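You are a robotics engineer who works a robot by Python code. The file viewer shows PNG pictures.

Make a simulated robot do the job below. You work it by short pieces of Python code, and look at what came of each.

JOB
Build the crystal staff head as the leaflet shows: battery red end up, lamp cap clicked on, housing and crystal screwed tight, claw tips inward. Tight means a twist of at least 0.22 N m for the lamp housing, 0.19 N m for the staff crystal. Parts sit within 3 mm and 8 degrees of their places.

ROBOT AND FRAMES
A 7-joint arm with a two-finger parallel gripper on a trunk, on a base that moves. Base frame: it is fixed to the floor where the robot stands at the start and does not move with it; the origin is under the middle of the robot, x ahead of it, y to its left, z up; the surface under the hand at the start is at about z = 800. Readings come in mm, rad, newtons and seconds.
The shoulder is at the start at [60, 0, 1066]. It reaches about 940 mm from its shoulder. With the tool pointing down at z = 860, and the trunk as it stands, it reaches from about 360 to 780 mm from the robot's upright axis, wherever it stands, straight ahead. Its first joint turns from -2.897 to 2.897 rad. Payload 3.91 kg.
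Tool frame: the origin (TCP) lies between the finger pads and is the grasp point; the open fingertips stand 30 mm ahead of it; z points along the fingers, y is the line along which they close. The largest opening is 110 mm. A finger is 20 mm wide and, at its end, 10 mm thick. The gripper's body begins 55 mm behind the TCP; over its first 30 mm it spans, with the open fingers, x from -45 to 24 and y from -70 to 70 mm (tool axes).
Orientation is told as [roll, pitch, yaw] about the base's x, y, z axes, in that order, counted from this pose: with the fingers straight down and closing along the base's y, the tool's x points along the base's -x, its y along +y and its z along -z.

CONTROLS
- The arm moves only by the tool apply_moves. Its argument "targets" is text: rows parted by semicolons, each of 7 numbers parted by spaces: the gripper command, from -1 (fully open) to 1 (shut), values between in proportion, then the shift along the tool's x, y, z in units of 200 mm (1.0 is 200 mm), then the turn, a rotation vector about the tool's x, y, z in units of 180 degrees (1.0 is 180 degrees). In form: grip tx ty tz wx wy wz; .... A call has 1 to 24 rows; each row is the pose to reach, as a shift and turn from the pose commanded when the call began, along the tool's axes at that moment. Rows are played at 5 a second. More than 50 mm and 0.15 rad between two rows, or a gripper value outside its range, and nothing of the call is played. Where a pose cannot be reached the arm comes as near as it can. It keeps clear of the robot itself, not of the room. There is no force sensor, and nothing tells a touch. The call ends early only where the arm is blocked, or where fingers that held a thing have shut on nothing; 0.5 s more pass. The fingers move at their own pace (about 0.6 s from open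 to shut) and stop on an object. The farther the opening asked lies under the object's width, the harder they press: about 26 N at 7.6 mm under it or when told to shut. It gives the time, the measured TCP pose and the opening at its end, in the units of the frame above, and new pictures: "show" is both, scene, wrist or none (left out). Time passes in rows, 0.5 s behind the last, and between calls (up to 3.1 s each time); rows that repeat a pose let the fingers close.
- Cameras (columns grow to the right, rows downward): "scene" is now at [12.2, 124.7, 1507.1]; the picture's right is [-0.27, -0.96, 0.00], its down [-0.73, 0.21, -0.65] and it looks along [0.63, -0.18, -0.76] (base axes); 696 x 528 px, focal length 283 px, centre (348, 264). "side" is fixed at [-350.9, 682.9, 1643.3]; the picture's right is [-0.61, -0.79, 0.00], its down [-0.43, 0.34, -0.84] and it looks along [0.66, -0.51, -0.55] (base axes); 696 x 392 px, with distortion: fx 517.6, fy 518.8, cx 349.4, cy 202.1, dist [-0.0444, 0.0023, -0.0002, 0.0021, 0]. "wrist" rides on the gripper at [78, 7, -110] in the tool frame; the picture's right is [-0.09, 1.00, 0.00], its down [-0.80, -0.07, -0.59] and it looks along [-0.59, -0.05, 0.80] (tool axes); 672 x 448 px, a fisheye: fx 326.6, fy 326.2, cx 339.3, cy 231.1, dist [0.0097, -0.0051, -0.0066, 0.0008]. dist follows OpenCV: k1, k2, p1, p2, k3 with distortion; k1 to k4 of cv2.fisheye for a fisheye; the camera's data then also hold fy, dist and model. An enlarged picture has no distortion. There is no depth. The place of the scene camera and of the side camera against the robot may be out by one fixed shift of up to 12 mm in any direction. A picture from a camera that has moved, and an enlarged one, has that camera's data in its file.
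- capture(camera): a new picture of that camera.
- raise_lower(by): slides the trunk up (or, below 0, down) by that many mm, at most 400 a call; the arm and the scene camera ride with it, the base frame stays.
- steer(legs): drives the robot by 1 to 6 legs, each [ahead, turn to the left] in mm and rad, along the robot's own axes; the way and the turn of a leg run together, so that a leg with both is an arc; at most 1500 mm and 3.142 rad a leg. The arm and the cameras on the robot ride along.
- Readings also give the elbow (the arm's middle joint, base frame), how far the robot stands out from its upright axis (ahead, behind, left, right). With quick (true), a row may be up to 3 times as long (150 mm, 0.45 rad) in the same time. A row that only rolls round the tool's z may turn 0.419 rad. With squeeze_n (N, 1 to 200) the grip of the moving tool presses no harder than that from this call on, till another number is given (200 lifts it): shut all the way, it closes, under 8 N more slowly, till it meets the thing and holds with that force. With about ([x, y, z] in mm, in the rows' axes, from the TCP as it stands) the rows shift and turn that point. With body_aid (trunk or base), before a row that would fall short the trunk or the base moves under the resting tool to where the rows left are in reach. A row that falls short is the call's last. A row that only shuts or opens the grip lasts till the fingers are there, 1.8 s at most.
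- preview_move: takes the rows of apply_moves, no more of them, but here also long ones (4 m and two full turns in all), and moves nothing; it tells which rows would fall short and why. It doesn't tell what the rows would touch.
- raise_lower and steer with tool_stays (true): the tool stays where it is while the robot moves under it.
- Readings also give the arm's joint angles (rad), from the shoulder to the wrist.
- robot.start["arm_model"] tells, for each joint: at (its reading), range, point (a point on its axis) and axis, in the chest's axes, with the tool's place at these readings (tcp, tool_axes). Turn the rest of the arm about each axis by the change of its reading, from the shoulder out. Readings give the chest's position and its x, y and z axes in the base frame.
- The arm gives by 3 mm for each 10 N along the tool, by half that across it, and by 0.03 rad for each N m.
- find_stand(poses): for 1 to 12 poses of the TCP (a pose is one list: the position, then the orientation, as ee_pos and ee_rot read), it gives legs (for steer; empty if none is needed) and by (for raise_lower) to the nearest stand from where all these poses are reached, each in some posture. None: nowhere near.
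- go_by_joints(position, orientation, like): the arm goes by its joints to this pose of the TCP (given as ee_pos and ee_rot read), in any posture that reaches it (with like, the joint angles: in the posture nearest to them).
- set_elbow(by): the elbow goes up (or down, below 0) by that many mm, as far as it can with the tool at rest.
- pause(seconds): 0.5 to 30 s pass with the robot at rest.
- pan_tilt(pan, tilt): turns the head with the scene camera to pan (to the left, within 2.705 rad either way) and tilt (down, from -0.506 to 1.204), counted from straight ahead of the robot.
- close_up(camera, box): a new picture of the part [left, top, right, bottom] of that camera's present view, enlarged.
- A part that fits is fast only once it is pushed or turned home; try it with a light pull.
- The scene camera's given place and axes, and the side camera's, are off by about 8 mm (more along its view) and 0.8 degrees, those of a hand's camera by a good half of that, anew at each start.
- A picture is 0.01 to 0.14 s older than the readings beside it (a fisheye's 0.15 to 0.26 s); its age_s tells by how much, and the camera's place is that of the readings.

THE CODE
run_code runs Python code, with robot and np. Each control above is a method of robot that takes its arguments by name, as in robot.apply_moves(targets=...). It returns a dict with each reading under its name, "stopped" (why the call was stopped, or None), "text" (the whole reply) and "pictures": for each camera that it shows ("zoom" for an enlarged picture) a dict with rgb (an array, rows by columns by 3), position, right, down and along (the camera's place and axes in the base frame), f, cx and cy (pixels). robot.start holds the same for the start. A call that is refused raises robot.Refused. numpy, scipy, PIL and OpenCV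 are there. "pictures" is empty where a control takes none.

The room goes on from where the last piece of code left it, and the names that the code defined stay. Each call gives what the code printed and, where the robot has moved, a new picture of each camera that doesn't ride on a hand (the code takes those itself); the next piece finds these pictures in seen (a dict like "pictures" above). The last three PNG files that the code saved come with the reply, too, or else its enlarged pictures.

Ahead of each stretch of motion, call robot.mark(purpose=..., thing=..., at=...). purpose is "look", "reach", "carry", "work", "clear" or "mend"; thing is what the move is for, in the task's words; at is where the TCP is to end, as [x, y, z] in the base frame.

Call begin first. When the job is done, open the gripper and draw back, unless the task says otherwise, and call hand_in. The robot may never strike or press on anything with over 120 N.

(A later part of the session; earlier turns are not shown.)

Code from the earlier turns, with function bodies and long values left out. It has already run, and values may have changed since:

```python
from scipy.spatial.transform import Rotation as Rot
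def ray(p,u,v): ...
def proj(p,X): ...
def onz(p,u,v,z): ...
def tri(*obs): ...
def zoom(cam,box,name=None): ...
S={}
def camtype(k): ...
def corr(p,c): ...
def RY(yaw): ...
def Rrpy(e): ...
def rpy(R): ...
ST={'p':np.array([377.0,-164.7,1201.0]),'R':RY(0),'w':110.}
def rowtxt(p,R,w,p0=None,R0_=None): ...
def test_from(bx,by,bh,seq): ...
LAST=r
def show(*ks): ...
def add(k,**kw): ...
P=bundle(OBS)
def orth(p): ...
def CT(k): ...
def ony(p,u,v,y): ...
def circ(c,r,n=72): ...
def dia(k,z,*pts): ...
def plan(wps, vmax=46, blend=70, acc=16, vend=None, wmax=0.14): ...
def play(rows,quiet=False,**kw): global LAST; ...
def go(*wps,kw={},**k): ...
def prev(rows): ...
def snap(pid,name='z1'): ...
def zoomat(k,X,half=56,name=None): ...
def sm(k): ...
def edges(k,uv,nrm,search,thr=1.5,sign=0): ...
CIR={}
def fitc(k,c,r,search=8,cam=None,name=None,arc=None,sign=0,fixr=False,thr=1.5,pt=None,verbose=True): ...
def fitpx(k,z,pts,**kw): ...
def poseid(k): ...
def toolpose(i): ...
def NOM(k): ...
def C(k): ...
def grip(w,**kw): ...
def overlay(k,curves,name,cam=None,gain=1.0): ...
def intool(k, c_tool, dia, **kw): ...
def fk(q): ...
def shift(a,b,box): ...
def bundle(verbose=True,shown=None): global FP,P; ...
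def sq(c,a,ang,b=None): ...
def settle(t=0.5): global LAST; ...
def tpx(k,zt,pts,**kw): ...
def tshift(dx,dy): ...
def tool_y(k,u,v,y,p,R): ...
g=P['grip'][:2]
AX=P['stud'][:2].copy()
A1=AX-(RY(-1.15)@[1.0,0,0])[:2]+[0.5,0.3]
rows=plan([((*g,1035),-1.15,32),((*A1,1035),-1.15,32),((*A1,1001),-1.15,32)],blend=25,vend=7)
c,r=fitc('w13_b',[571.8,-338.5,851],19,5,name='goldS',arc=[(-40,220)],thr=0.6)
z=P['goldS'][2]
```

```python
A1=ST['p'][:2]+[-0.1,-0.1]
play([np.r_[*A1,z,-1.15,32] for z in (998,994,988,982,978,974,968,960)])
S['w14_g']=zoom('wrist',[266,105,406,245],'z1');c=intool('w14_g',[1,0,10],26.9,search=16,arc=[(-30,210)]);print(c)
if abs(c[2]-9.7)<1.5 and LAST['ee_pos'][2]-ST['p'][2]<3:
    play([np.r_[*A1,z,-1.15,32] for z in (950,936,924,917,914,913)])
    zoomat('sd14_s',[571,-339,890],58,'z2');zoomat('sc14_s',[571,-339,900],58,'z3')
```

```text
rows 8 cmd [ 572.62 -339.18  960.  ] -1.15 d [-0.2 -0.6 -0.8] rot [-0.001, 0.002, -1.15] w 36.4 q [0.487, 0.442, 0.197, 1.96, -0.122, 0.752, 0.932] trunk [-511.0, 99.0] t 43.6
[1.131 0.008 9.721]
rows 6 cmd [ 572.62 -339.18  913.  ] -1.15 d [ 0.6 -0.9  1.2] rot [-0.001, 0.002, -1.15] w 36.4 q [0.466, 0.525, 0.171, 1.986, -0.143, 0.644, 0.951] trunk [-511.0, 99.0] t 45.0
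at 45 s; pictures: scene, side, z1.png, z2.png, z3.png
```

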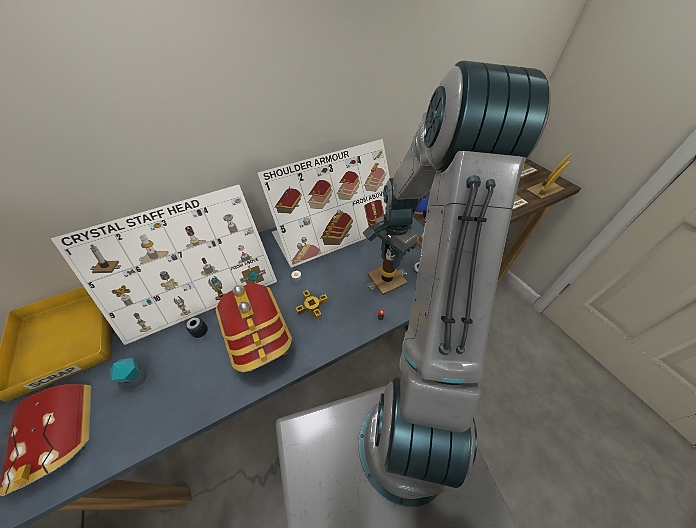

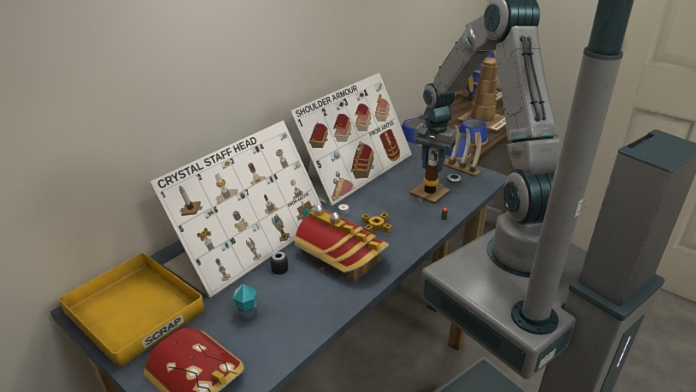

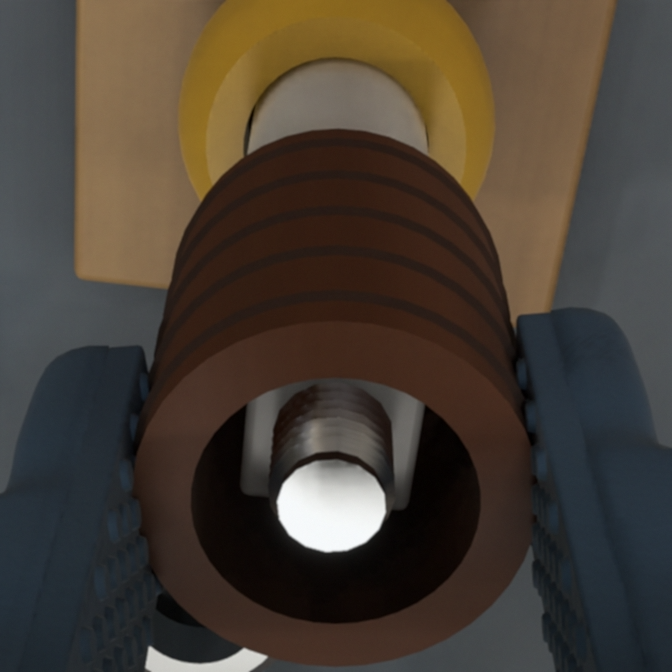

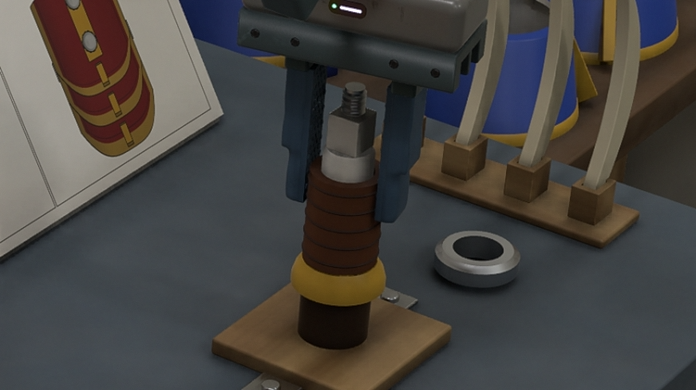

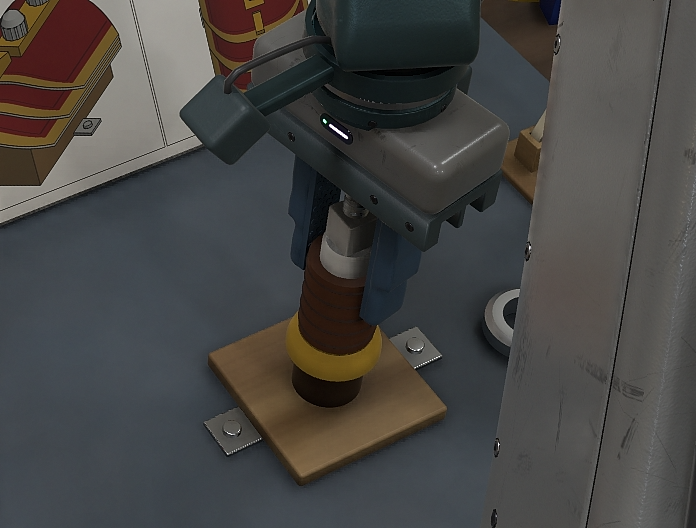

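```python
g=P['silver'][:2];print(P['silver'])
robot.mark(purpose='clear',thing='grip sleeve',at=[*A1,1000])
grip(56)
robot.mark(purpose='reach',thing='silver ring',at=[*g,831])
g=g+[-0.2,0.6]
rows=plan([((*A1,1005),-0.9,60),((*g,1005),-0.55,62),((*g,831),-0.55,60)],blend=25,vend=6);prev(rows)
play(rows)
snap('w15',None);S['w15_g']=zoom('wrist',[266,125,406,265],'z1')
print(intool('w15_g',[0,0,18],26.9,search=18))
```

```text
[ 579.697 -455.787  813.614]
rows 1 cmd [ 572.62 -339.18  913.  ] -1.15 d [ 1.  -1.2  0.7] rot [-0.003, 0.003, -1.15] w 56.3 q [0.464, 0.527, 0.171, 1.984, -0.143, 0.644, 0.949] trunk [-511.0, 99.0] t 45.8
13 every row is in reach
rows 13 cmd [ 579.5  -455.19  831.  ] -0.55 d [-2.1 -0.6  2.1] rot [0.001, 0.004, -0.552] w 60.4 q [0.709, 0.787, 0.223, 1.794, -0.281, 0.597, 0.239] trunk [-511.0, 99.0] t 48.8
w15 cam-derived d [-1.7 -3.3  1.4] [ 0.002  0.006 -0.551]
[-0.962  1.747 19.918]
at 49 s; pictures: scene, side, z1.png
```

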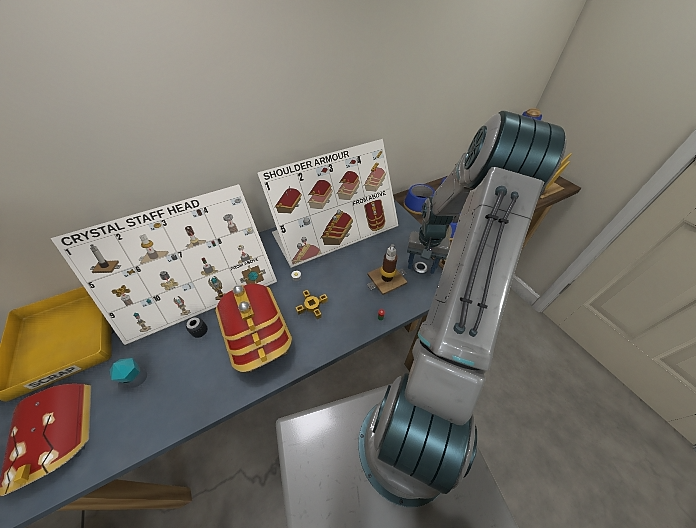

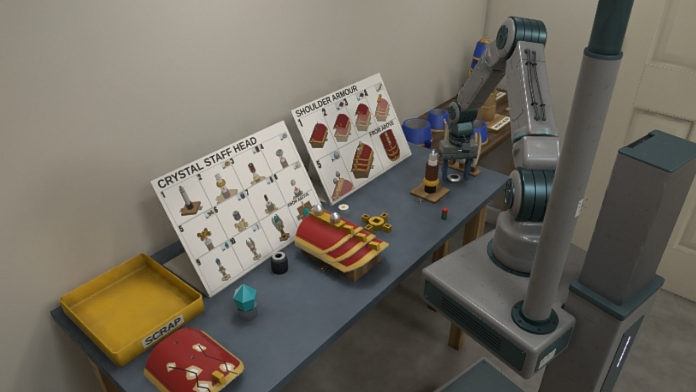

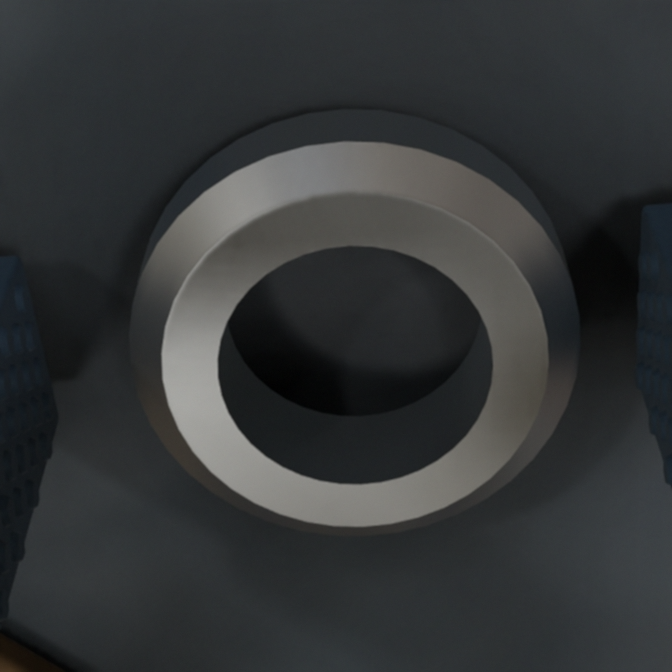

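```python
g=tshift(-0.9,1.7)
play([np.r_[*g,829.5,-0.55,52],np.r_[*g,829.5,-0.55,41]])
S['w16_g']=zoom('wrist',[266,125,406,265]);c=intool('w16_g',[0,0,18],26.9,search=18);print(c)
assert LAST['gripper_width']>43
robot.mark(purpose='carry',thing='silver ring',at=[572,-338.5,934])
AX=P['stud'][:2].copy()
A1=AX-(RY(-0.55)@[c[0],c[1],0])[:2]+[0.8,0.8]
rows=plan([((*g,1010),-0.55,41),((*A1,1010),-0.55,41),((*A1,971),-0.55,41)],blend=25,vend=6)
play(rows);settle()
snap('w17',None);S['w17_g']=zoom('wrist',[276,135,396,255],'z1')
zoomat('sd17_s',[571,-339,930],58,'z2');zoomat('sc17_s',[571,-339,930],58,'z3')
print(intool('w17_g',c,26.9,search=10))
```

```text
rows 2 cmd [ 581.15 -454.21  829.5 ] -0.55 d [ 0.  -2.1  1.5] rot [0.002, -0.001, -0.552] w 43.2 q [0.703, 0.791, 0.222, 1.792, -0.281, 0.588, 0.243] trunk [-511.0, 99.0] t 50.3
[ 1.087  0.095 17.089]
rows 12 cmd [ 573.6 -338.4  971. ] -0.55 d [-0.2 -1.2 -0.1] rot [0.002, 0.001, -0.552] w 43.2 q [0.604, 0.433, 0.34, 1.95, -0.195, 0.789, 0.4] trunk [-511.0, 99.0] t 53.2
settled d [-0.1 -1.5 -0.1] rot [0.002, 0.001, -0.552] w 43.2 q [0.604, 0.433, 0.34, 1.95, -0.195, 0.789, 0.398] t 53.7
w17 cam-derived d [ 0.1 -1.5  0.4] [ 0.003  0.001 -0.552]
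[ 1.063  0.051 17.194]
at 54 s; pictures: scene, side, z1.png, z2.png, z3.png
```

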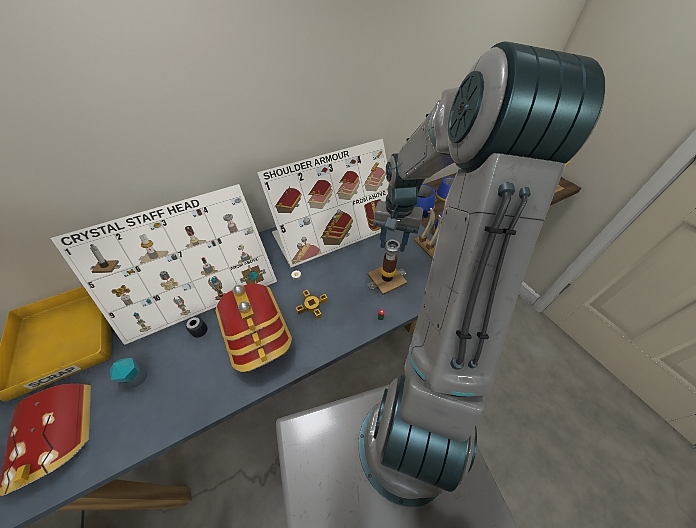

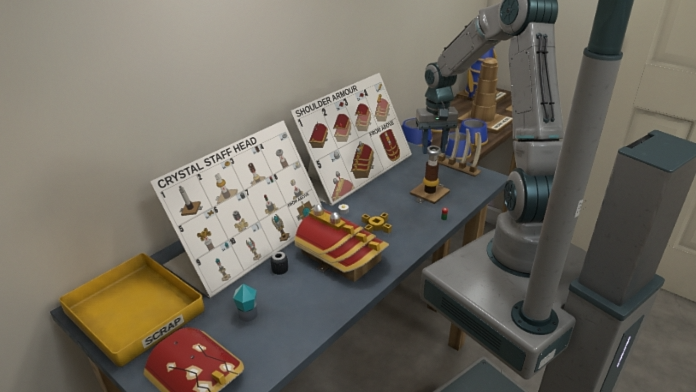

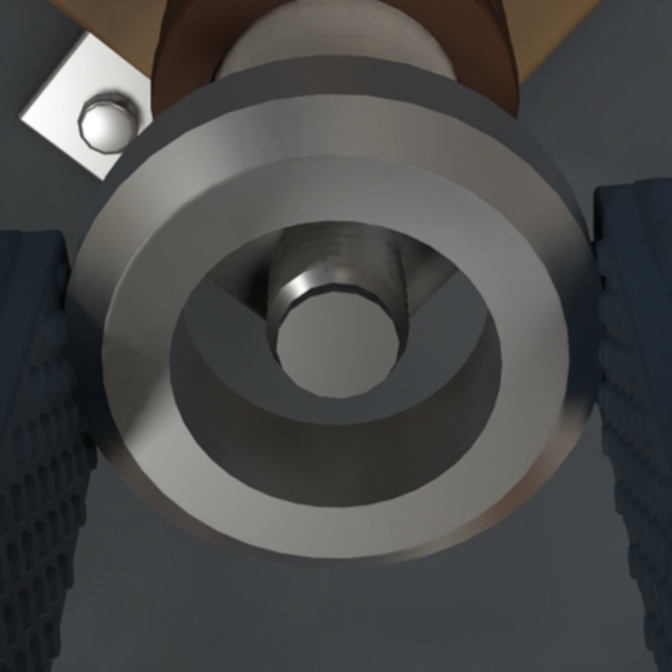

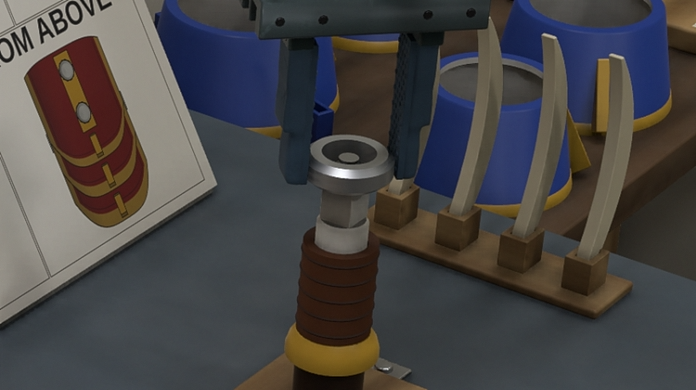

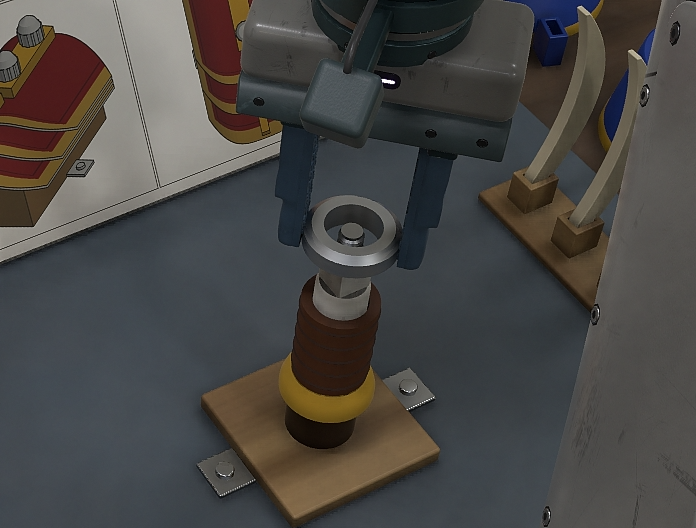

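```python
cs,r=tpx('w17_g',20.7,[(277,345),(399,345),(338,291),(338,398)],search=4)
add('w17_g',stud=tuple(proj(CT('w17_g'),cs)[0]),boltF=(108.5,125))
d=cs[:2]-[1.06,0.05];print(d)
A1=tshift(*d)
play([np.r_[*A1,z,-0.55,41] for z in (968,963,956,951,948,945,940,936,933.5)])
S['w18_g']=zoom('wrist',[271,135,401,265],'z1')
zoomat('sd18_s',[571,-339,910],58,'z2');zoomat('sc18_s',[571,-339,910],58,'z3')
```

```text
w17_g None c [ 1.45  0.24 20.7 ] dia 10.04 n 180 mad 0.022 px [337.7 346.1]
[0.392 0.189]
rows 9 cmd [ 573.36 -338.03  933.5 ] -0.55 d [-0.2 -1.5  2.6] rot [0.002, 0.001, -0.552] w 43.2 q [0.579, 0.496, 0.312, 1.976, -0.225, 0.703, 0.422] trunk [-511.0, 99.0] t 55.7
at 56 s; pictures: scene, side, z1.png, z2.png, z3.png
```

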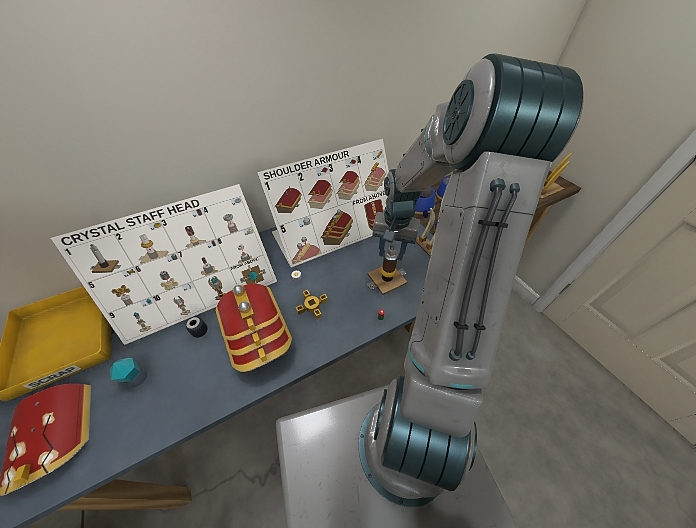

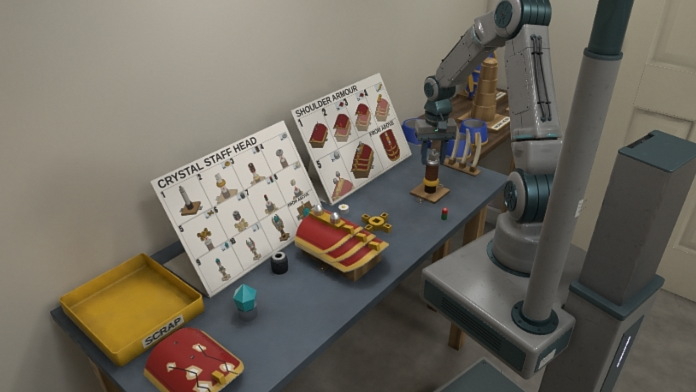

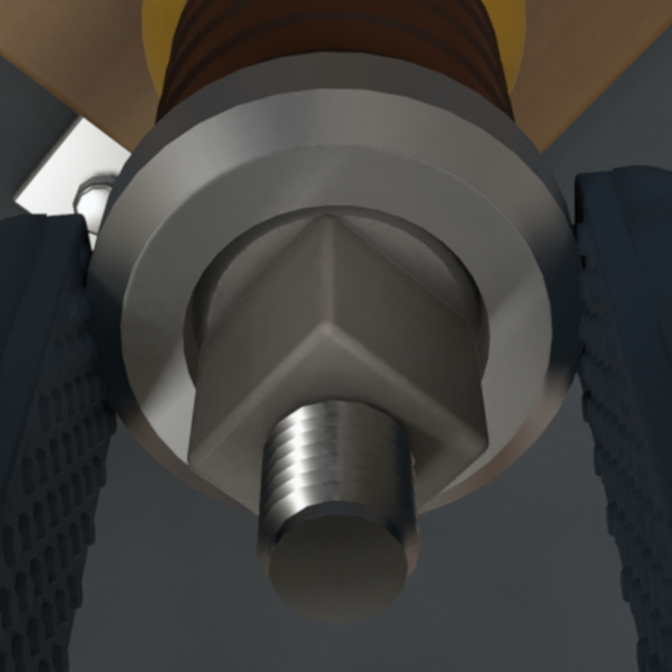

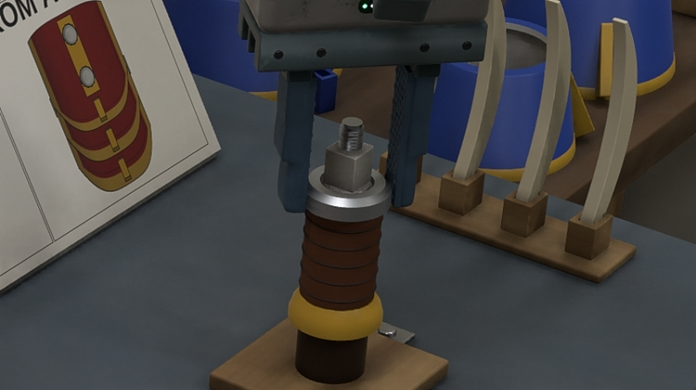

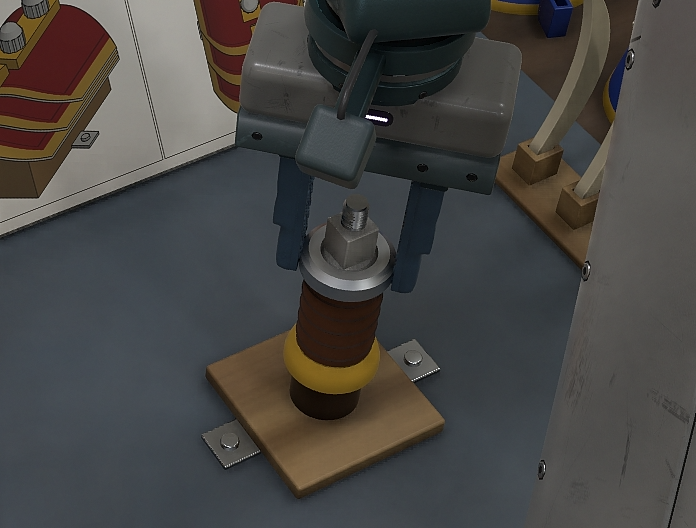

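```python
bundle(shown=['stud','hub','hubA','hubB','hubC','hubD'])
h=P['hub'];Rh=Rot.from_euler('z',0.238).as_matrix()
print([(Rh.T@(onz(C('w1_hub'),u,v,h[2])-h)).round(1)[:2] for u,v in [(149,310),(152,349),(202,296),(416,229),(414,269),(159,315),(194,329)]])
robot.mark(purpose='clear',thing='silver ring',at=[*A1,1000])
grip(62)
robot.mark(purpose='reach',thing='claw hub',at=[*h[:2],832])
g=h[:2]+[0.4,0.6]
rows=plan([((*A1,1010),-0.4,75),((*g,960),0.238,108),((*g,833),0.238,108)],blend=40,vend=6);prev(rows)
play(rows)
snap('w19','z2');S['w19_g']=zoom('wrist',[216,75,456,315],'z1')
```

```text
cost 53.09961978379454 200
scene [7.227 1.935 2.159] [-2.787 -1.214  2.739]
side [ 1.604  0.048 -3.964] [ 7.132 -4.611  4.395]
wrist [0.172 0.218 5.64 ] [1.394 8.983 0.966]
wrist sd [0.2   0.305 0.575] [1.138 1.079 0.811] finger [ 9.494  0.902 29.726] dia {'gold': 26.98, 'hous': 18.11, 'silver': 26.85, 'grip': 26.92, 'gold2': 27.1, 'g8': 27.0, 'g13': 27.01, 'goldS': 38.05}
w5 [ 0.003 -0.716 -0.028] [0.294 0.002 0.   ]
w7 [-0.272  0.284 -0.119] [ 0.05  -0.5   -0.613]
w8 [-0.358 -0.217 -0.018] [ 0.109 -0.167 -0.015]
w13 [-0.142 -0.381 -0.054] [0.354 0.125 0.135]
w17 [-0.043 -0.378  0.077] [-0.472 -0.141 -0.213]
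stud [ 572.11 -338.66  950.51] [0.4 0.3 0.7] maxres 1.3
hub [539.69 -95.18 819.74] [0.4 0.3 0.7] maxres 0.9
hubA [575.41 -86.58 819.65] [0.4 0.3 0.7] maxres 0.9
hubB [ 548.29 -131.26  819.75] [0.4 0.3 0.7] maxres 0.5
hubC [ 503.54 -103.95  819.92] [0.4 0.3 0.6] maxres 1.2
hubD [530.54 -59.47 819.89] [0.4 0.3 0.6] maxres 0.7
[array([ -8. , -46.5]), array([  7.3, -46.3]), array([ -7. , -27.7]), array([-7. , 46.1]), array([ 7.6, 46.2]), array([ -5. , -43.1]), array([  4.5, -30.9])]
rows 1 cmd [ 573.36 -338.03  933.5 ] -0.55 d [ 0.5 -0.4  2.2] rot [0.002, 0.001, -0.552] w 62.3 q [0.578, 0.497, 0.312, 1.976, -0.225, 0.7, 0.424] trunk [-511.0, 99.0] t 56.4
14 every row is in reach
rows 14 cmd [540.09 -94.58 833.  ] 0.238 d [0.2 2.5 1.1] rot [-0.003, -0.002, 0.238] w 106.3 q [0.075, 0.665, 0.38, 2.147, -0.592, 0.429, 0.543] trunk [-511.0, 99.0] t 59.7
w19 cam-derived d [0.8 2.4 0.8] [-0.003 -0.002  0.237]
at 60 s; pictures: scene, side, z2.png, z1.png
```

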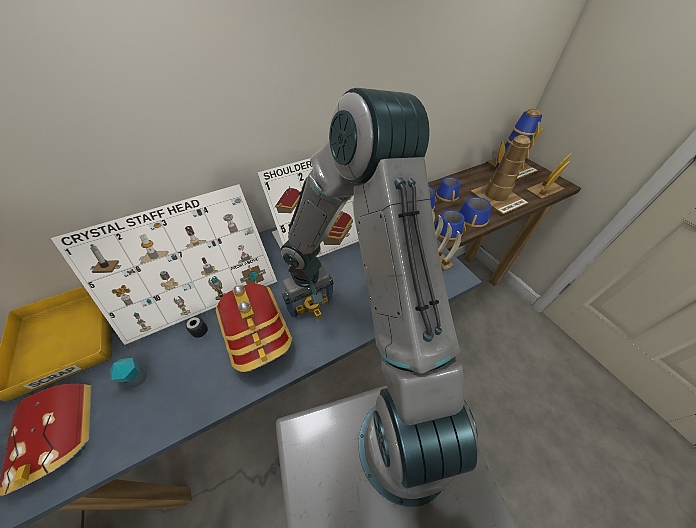

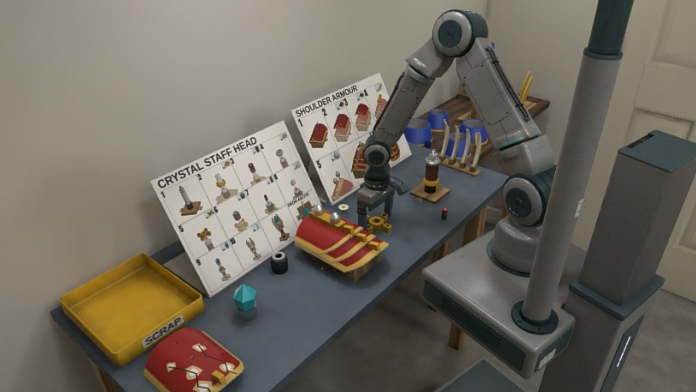

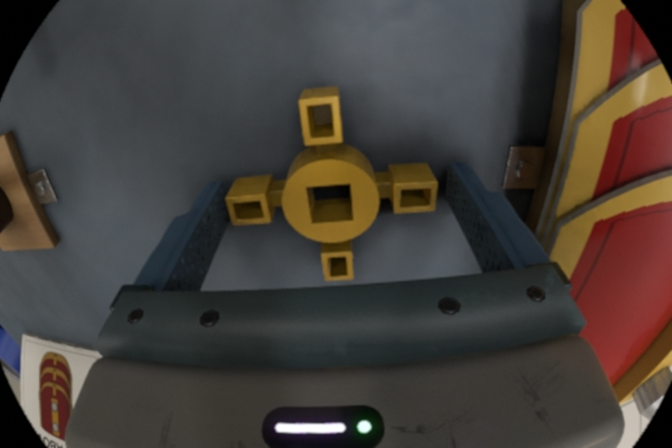

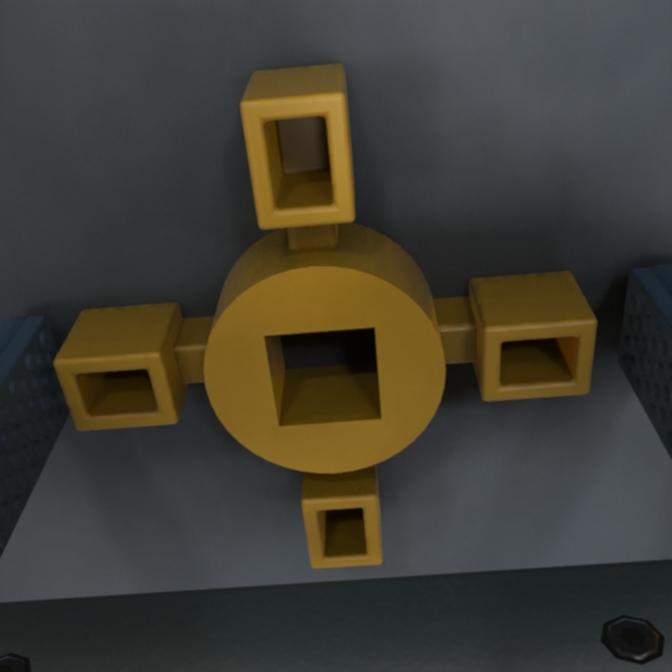

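```python
g=tshift(0,-1.6)
play([np.r_[*g,832,0.238,100],np.r_[*g,832,0.238,87]])
assert LAST['gripper_width']>90
S['w20_g']=zoom('wrist',[266,125,406,265]);c=intool('w20_g',[0,0,13],42.0,search=14,arc=[(200,250),(290,340),(160,200),(-20,20)]);print(c)
robot.mark(purpose='carry',thing='claw hub',at=[572,-338.5,950])
AX=P['stud'][:2].copy()
A1=AX+[0.6,0.3]
rows=plan([((*g,990),0.238,87),((*A1,1020),0.215,87),((*A1,974),0.215,87)],blend=45,vend=6);print(rows[:,:3].round())
play(rows);settle()
snap('w21',None);S['w21_g']=zoom('wrist',[276,140,396,260],'z1');S['w21_a']=zoom('wrist',[216,75,456,315],'z2')
zoomat('sd21_s',[571,-339,930],58,'z3');zoomat('sc21_s',[571,-339,930],58)
```

```text
rows 2 cmd [540.47 -96.13 832.  ] 0.238 d [-0.2  1.5  1.6] rot [-0.003, -0.002, 0.238] w 92.2 q [0.082, 0.665, 0.38, 2.147, -0.593, 0.429, 0.536] trunk [-511.0, 99.0] t 60.8
[ 1.395  0.04  13.515]
[[ 540.  -96.  847.]
 [ 540.  -96.  877.]
 [ 540.  -96.  921.]
 [ 541.  -99.  964.]
 [ 545. -128.  993.]
 [ 550. -171.  999.]
 [ 556. -214. 1005.]
 [ 561. -253. 1009.]
 [ 566. -287. 1014.]
 [ 570. -315. 1015.]
 [ 572. -335. 1007.]
 [ 573. -338.  991.]
 [ 573. -338.  980.]
 [ 573. -338.  974.]]
rows 14 cmd [ 572.71 -338.36  974.  ] 0.215 d [-0.7  0.4  2. ] rot [0.001, 0.002, 0.213] w 92.2 q [0.731, 0.447, 0.506, 1.951, -0.295, 0.819, -0.274] trunk [-511.0, 99.0] t 64.0
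settled d [-0.7  0.6  2.2] rot [0.001, 0.002, 0.213] w 92.2 q [0.731, 0.447, 0.506, 1.951, -0.295, 0.819, -0.274] t 64.5
w21 cam-derived d [-0.8  0.8  0.7] [-0.     0.003  0.214]
at 64 s; pictures: scene, side, z1.png, z2.png, z3.png
```

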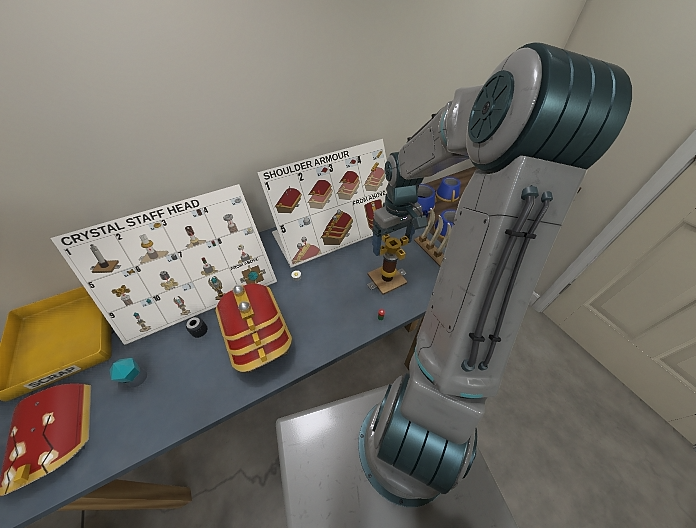

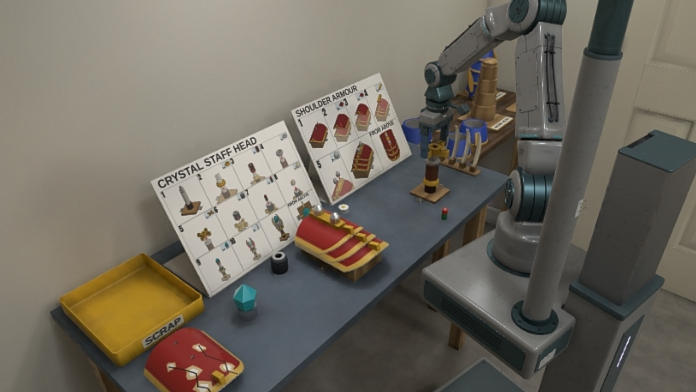

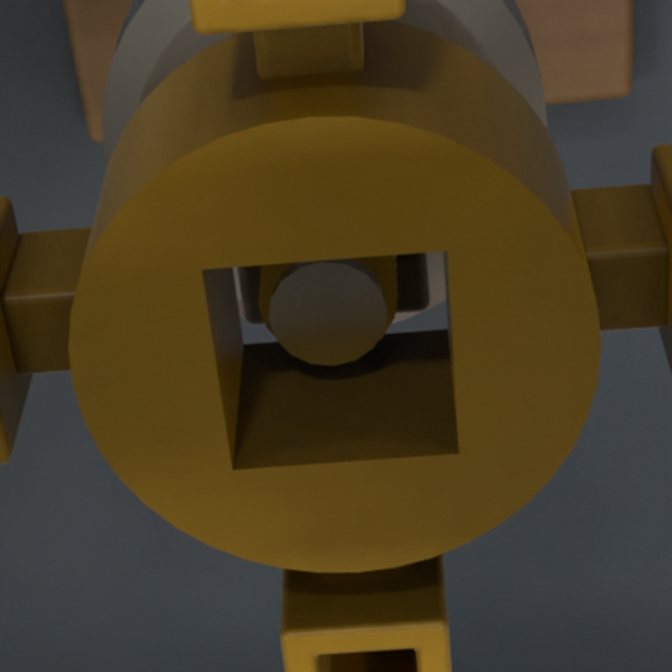

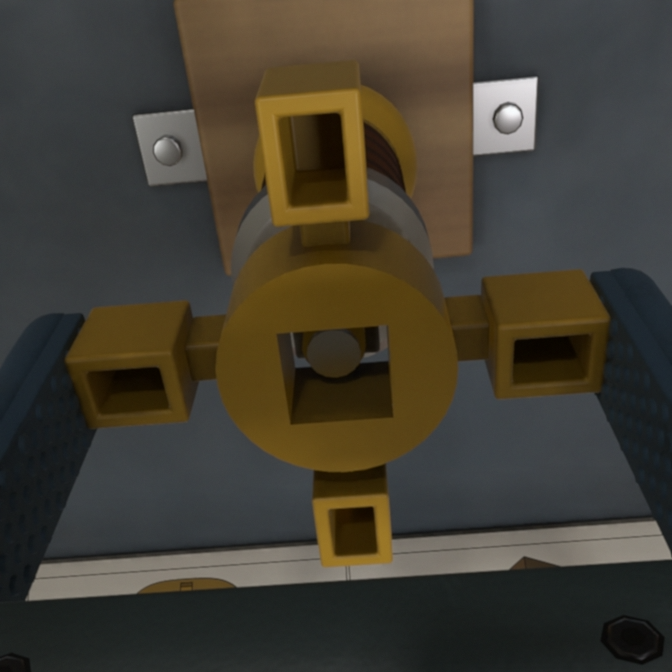

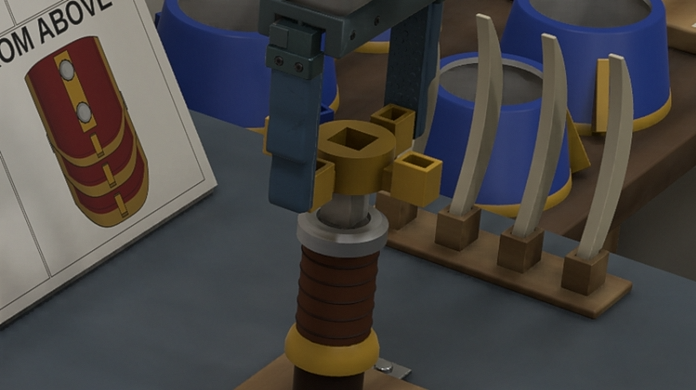

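```python
cs,r=tpx('w21_g',24.8,[(270,314),(387,312),(328,366)],search=4,arc=[(130,410)])
add('w21_g',stud=tuple(proj(CT('w21_g'),cs)[0]));add('w21_a',boltF=(167,151),boltN=(509,118))
c,r=fitpx('w21_g',961.5,[(69,340),(601,335),(335,116),(345,573)],search=5,name='h21',thr=0.8)
fitc('sd21_s',c,21,3,name='h21',arc=[(-120,130)],thr=0.8);fitc('sc21_s',c,21,3,name='h21',arc=[(-120,130)],thr=0.8)
CIR['h21'].pop('sd21_s');CIR['h21'].pop('sc21_s')
bundle(shown=['stud','h21','boltN','boltF'])
Q=np.array([onz(C('w21_g'),u,v,P['h21'][2]) for u,v in [(203,269),(446,251),(459,452),(233,469)]]);print(Q.mean(0),np.linalg.norm(Q-np.roll(Q,1,0),axis=1))
e=(Q[1]-Q[0])+(Q[2]-Q[3]);print('hub ang',np.arctan2(-e[0],e[1]));e=(Q[3]-Q[0])+(Q[2]-Q[1]);print(np.arctan2(e[1],e[0]))
d=P['boltN']-P['boltF'];print('stand ang',np.arctan2(-d[0],d[1]))
print(P['stud']-P['h21'])
overlay('w21_g',[sq(P['stud']-[0,0,14],17.5,0.217),sq(P['h21']-[0,0,19],18.5,0.215)],'z1',gain=1.6)
```

```text
w21_g None c [-0.56 -0.78 24.8 ] dia 10.06 n 144 mad 0.025 px [328.  315.2]
w21_g h21 c [ 570.82 -337.9   961.5 ] dia 42.06 n 180 mad 0.022 px [335.3 364.9]
sd21_s h21 c [ 570.12 -338.57  961.5 ] dia 41.74 n 107 mad 0.001 px [353.1 138.9]
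sc21_s h21 c [ 570.56 -338.59  961.5 ] dia 41.81 n 117 mad 0.007 px [355.4 216.7]
cost 54.10826260905716 209
scene [7.214 2.094 2.11 ] [-2.524 -1.287  2.606]
side [ 1.754  0.177 -4.01 ] [ 7.272 -4.75   4.288]
wrist [0.156 0.179 5.569] [1.205 9.109 0.858]
wrist sd [0.193 0.302 0.57 ] [1.095 1.037 0.797] finger [ 9.501  0.929 29.76 ] dia {'gold': 26.98, 'hous': 18.11, 'silver': 26.85, 'grip': 26.91, 'gold2': 27.1, 'g8': 27.0, 'g13': 26.99, 'goldS': 38.04, 'h21': 41.84}
w7 [-0.221  0.364 -0.129] [-0.007 -0.468 -0.66 ]
w8 [-0.292 -0.113 -0.009] [ 0.059 -0.139 -0.013]
w13 [-0.112 -0.374 -0.088] [0.384 0.162 0.153]
w17 [ 0.027 -0.326  0.09 ] [-0.52  -0.095 -0.211]
w21 [-0.195 -0.367 -0.015] [ 0.228 -0.134  0.06 ]
stud [ 572.14 -338.58  950.63] [0.4 0.2 0.7] maxres 1.3
boltN [ 559.62 -282.9   805.76] [0.4 0.3 0.7] maxres 1.2
boltF [ 584.24 -393.96  805.73] [0.4 0.3 0.8] maxres 1.3
h21 [ 570.07 -338.21  961.98] [0.4 0.2 0.8] maxres 0.4
[ 570.002 -338.209  961.976] [18.614 18.508 18.485 18.626]
hub ang 0.21101901399119324
0.21395772811233785
stand ang 0.2182210838884529
[  2.076  -0.375 -11.347]
at 64 s; pictures: z1.png
```

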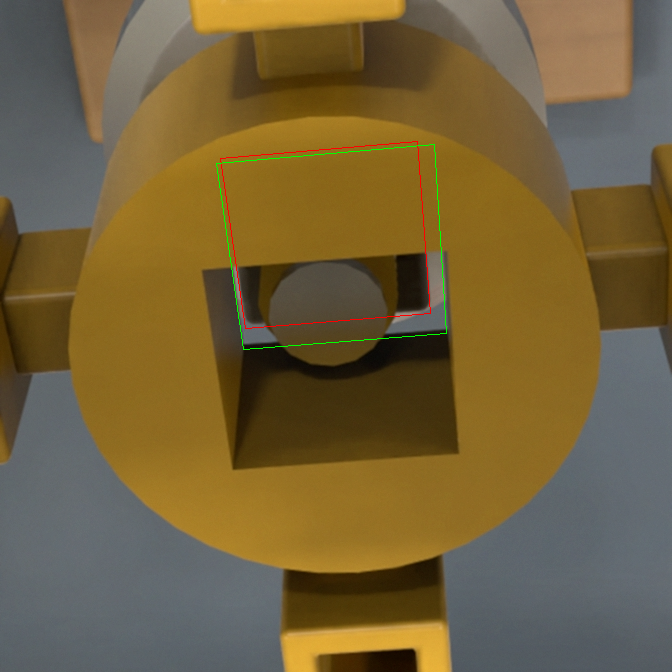

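```python
A1=ST['p'][:2]+[2.1,-0.4]
play([np.r_[*A1,z,0.219,87] for z in (972,970)]);settle()
snap('w22',None);S['w22_g']=zoom('wrist',[276,140,396,260],'z1');zoomat('sd22_s',[571,-339,930],58);zoomat('sc22_s',[571,-339,930],58)
def locate(pid,c0,rad,arcs=(None,None,None),search=(6,4,4),thr=0.8,wk='g'):
    obs=[]
    for k,a,sr in zip(['w%d_%s'%(pid,wk),'sd%d_s'%pid,'sc%d_s'%pid],arcs,search):
        c,r=fitc(k,c0,rad,sr,arc=a,thr=thr,fixr=not k.startswith('w'));obs.append((C(k),*proj(C(k),c)[0]))
    return tri(*obs)
ch,r=fitc('w22_g',[1.4,0,13.4],21,5,cam=CT('w22_g'),thr=0.8)
cs,r=fitc('w22_g',[1.4,0,20.7],5,14,cam=CT('w22_g'),arc=[(190,350)],fixr=True,sign=-1)
print(locate(22,P['h21']+[2.1,-0.4,-4],20.92,(None,[(-120,130)],[(-120,130)]),(14,4,4)))
```

```text
rows 2 cmd [ 574.81 -338.76  970.  ] 0.219 d [-0.8  0.7  1.4] rot [0.001, 0.002, 0.213] w 92.2 q [0.726, 0.459, 0.501, 1.946, -0.3, 0.813, -0.271] trunk [-511.0, 99.0] t 65.1
settled d [-0.9  0.7  1.4] rot [0.001, 0.002, 0.213] w 92.2 q [0.726, 0.459, 0.501, 1.946, -0.3, 0.813, -0.271] t 65.6
w22 cam-derived d [-0.8  1.   1.8] [0.    0.005 0.213]
w22_g None c [ 1.46  0.04 13.4 ] dia 41.92 n 180 mad 0.022 px [335.3 365. ]
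w22_g None c [ 1.93  0.41 20.7 ] dia 10.0 n 75 mad 0.027 px [339.3 313.1]
w22_g None c [ 572.59 -338.17  957.98] dia 41.96 n 180 mad 0.022 px [335.3 364.9]
sd22_s None c [ 572.45 -338.74  957.98] dia 41.84 n 107 mad 0.009 px [349.5 143.4]
sc22_s None c [ 572.86 -338.97  957.98] dia 41.84 n 117 mad 0.006 px [353.5 218.8]
(array([ 572.226, -338.413,  958.446]), [0.21, 0.25, 0.31])
at 66 s; pictures: scene, side, z1.png
```

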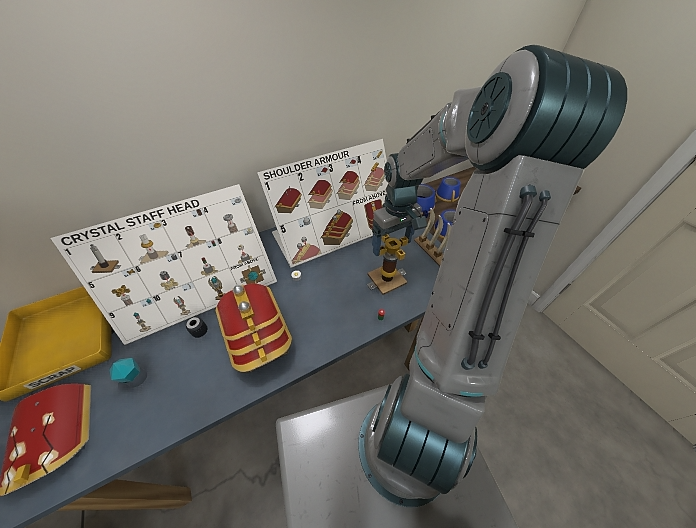

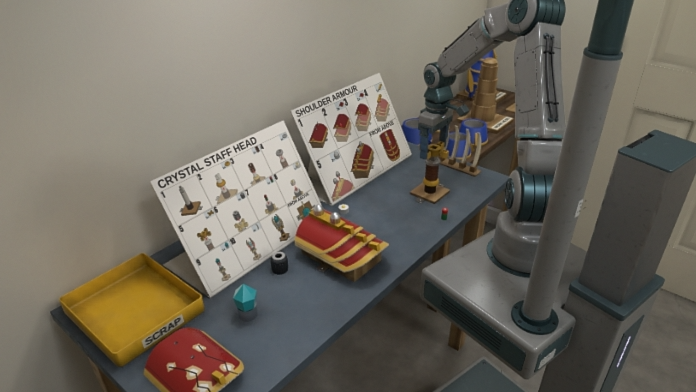

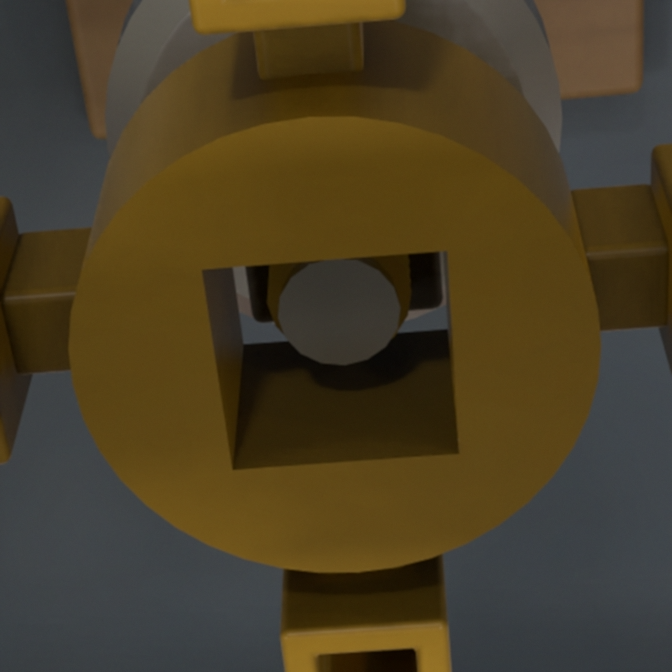

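```python
A1=tshift(0.15,0.3)
play([np.r_[*A1,z,0.22,87] for z in (968.5,966.5,964,960,955,951,948.5)])
snap('w23',None);S['w23_g']=zoom('wrist',[271,140,401,270],'z1');zoomat('sd23_s',[571,-339,930],58,'z2');zoomat('sc23_s',[571,-339,930],58,'z3')
print(intool('w23_g',[1.4,0,13.4],41.9,search=6,arc=[(-40,220)],thr=0.8))
```

```text
rows 7 cmd [ 574.6 -338.5  948.5] 0.22 d [-1.4 -0.8  2.5] rot [-0.003, 0.002, 0.221] w 92.2 q [0.71, 0.492, 0.482, 1.962, -0.325, 0.763, -0.26] trunk [-511.0, 99.0] t 67.3
w23 cam-derived d [-1.1 -0.2  2.7] [-0.     0.002  0.224]
[ 1.414  0.017 13.601]
at 67 s; pictures: scene, side, z1.png, z2.png, z3.png
```

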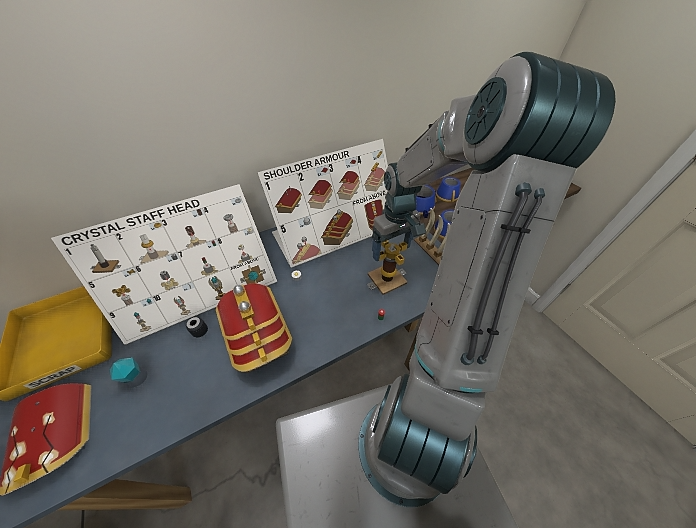

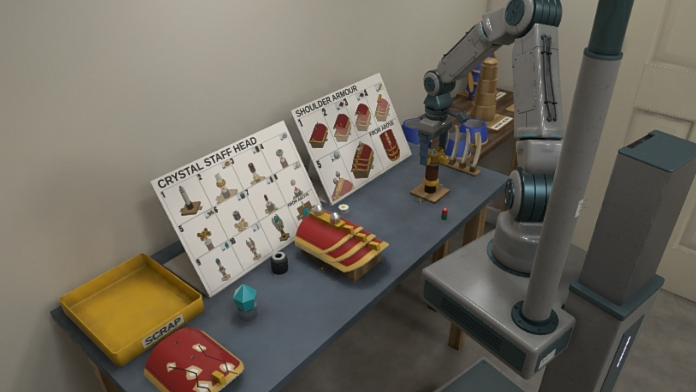

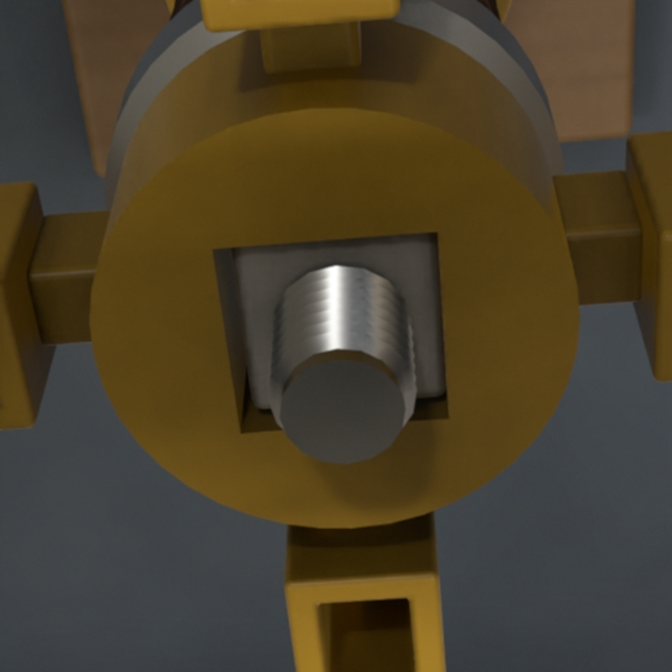

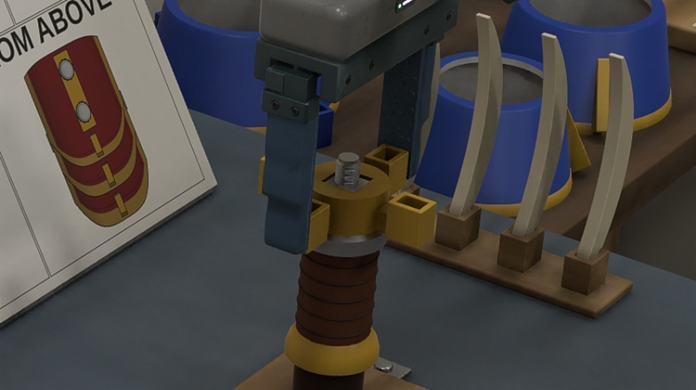

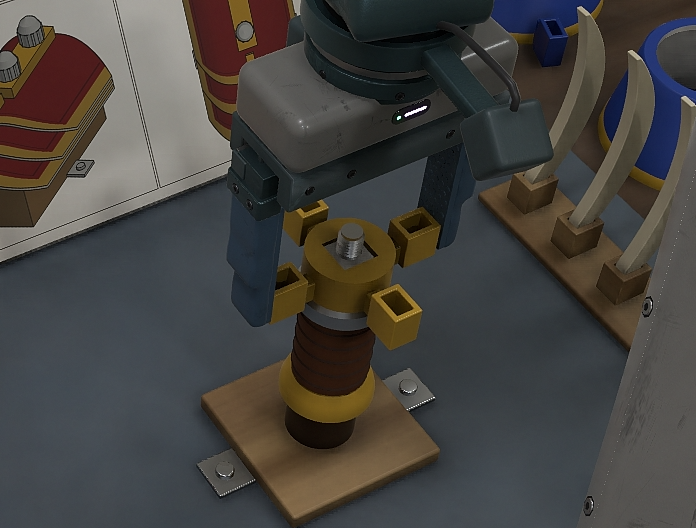

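```python
h=P['hous'];print(h)
for dz in (8,9,10,11): fitc('w2_hous',h-[0,0,dz],21,8,arc=[(30,150)],thr=0.5)
robot.mark(purpose='clear',thing='claw hub',at=[*A1,1000])
grip(108)
robot.mark(purpose='reach',thing='lamp housing',at=[*h[:2],842])
g=h[:2]+[0.4,-0.3]
rows=plan([((*A1,1025),0.25,104),((*(g+[-15,0]),1020),1.1,60),((*g,842),1.1,58)],blend=50,vend=7,vmax=48);prev(rows);print(rows.round(1))
```

```text
[547.145 215.002 844.138]
w2_hous None c [547.02 215.08 836.14] dia 40.85 n 54 mad 0.002 px [347.5 266.6]
w2_hous None c [547.6  214.57 835.14] dia 41.06 n 54 mad 0.008 px [347.5 266.6]
w2_hous None c [546.55 215.6  834.14] dia 40.8 n 51 mad 0.046 px [346.8 253.9]
w2_hous None c [547.17 215.08 833.14] dia 41.09 n 51 mad 0.07 px [346.9 254.2]
rows 1 cmd [ 574.6 -338.5  948.5] 0.22 d [-2.1 -1.7  1.8] rot [-0.003, 0.002, 0.221] w 108.4 q [0.712, 0.496, 0.48, 1.965, -0.328, 0.757, -0.26] trunk [-511.0, 99.0] t 68.0
21 every row is in reach
[[ 574.6 -338.5  963.6    0.2  107.2]
 [ 574.6 -338.   993.9    0.2  105.6]
 [ 572.3 -307.6 1023.     0.3  101.6]
 [ 568.8 -262.5 1024.3    0.4   98. ]
 [ 565.4 -217.2 1023.9    0.4   94.4]
 [ 561.9 -171.9 1023.5    0.5   90.8]
 [ 558.5 -126.7 1023.1    0.6   87.2]
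 [ 555.1  -81.4 1022.7    0.6   83.6]
 [ 551.6  -36.1 1022.3    0.7   80. ]
 [ 548.2    9.1 1021.9    0.8   76.4]
 [ 544.7   54.4 1021.4    0.9   72.8]
 [ 541.3   99.6 1021.     0.9   69.2]
 [ 537.9  144.9 1020.6    1.    65.6]
 [ 534.8  189.6 1016.     1.1   61.9]
 [ 535.9  214.1  980.5    1.1   59.6]
 [ 539.2  214.7  941.     1.1   59.1]
 [ 542.   214.7  908.     1.1   58.7]
 [ 544.2  214.7  881.6    1.1   58.4]
 [ 545.9  214.7  861.8    1.1   58.2]
 [ 547.   214.7  848.6    1.1   58.1]
 [ 547.5  214.7  842.     1.1   58. ]]
at 68 s; pictures: scene, side
```

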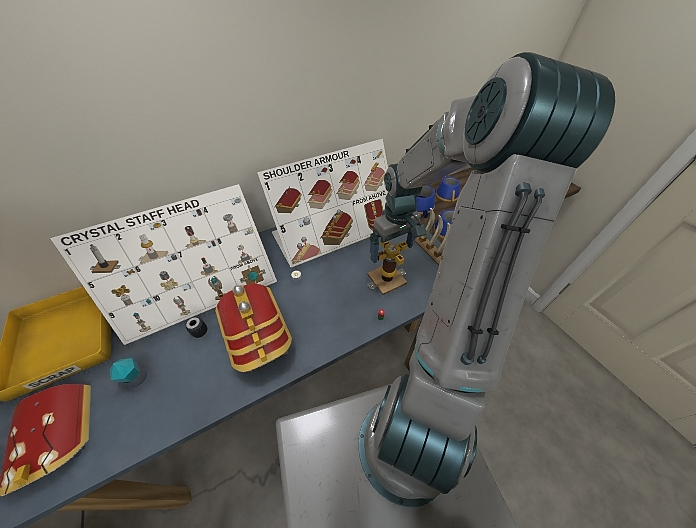

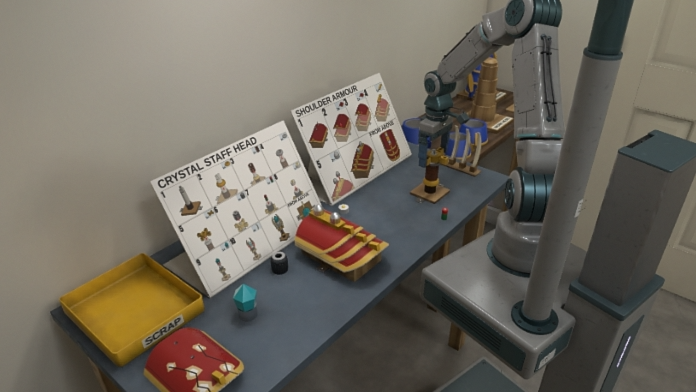

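```python
rows=plan([((*A1,1025),0.25,106),((*(g+[-3,0]),1020),1.1,62),((*g,843),1.1,60)],blend=50,vend=6,vmax=48)
play(rows)
snap('w24','z2');S['w24_g']=zoom('wrist',[266,130,406,270],'z1')
print(intool('w24_g',[0,0,0],18.1,search=25))
```

```text
rows 21 cmd [547.54 214.7  843.  ] 1.1 d [-0.4  0.2  0.4] rot [-0.005, 0.004, 1.096] w 59.4 q [-0.38, 0.977, 0.628, 1.531, -0.7, 0.869, 0.168] trunk [-511.0, 99.0] t 72.5
w24 cam-derived d [-0.2  1.7  0.7] [-0.004  0.002  1.099]
[ 0.582  1.52  -0.154]
at 73 s; pictures: scene, side, z2.png, z1.png
```

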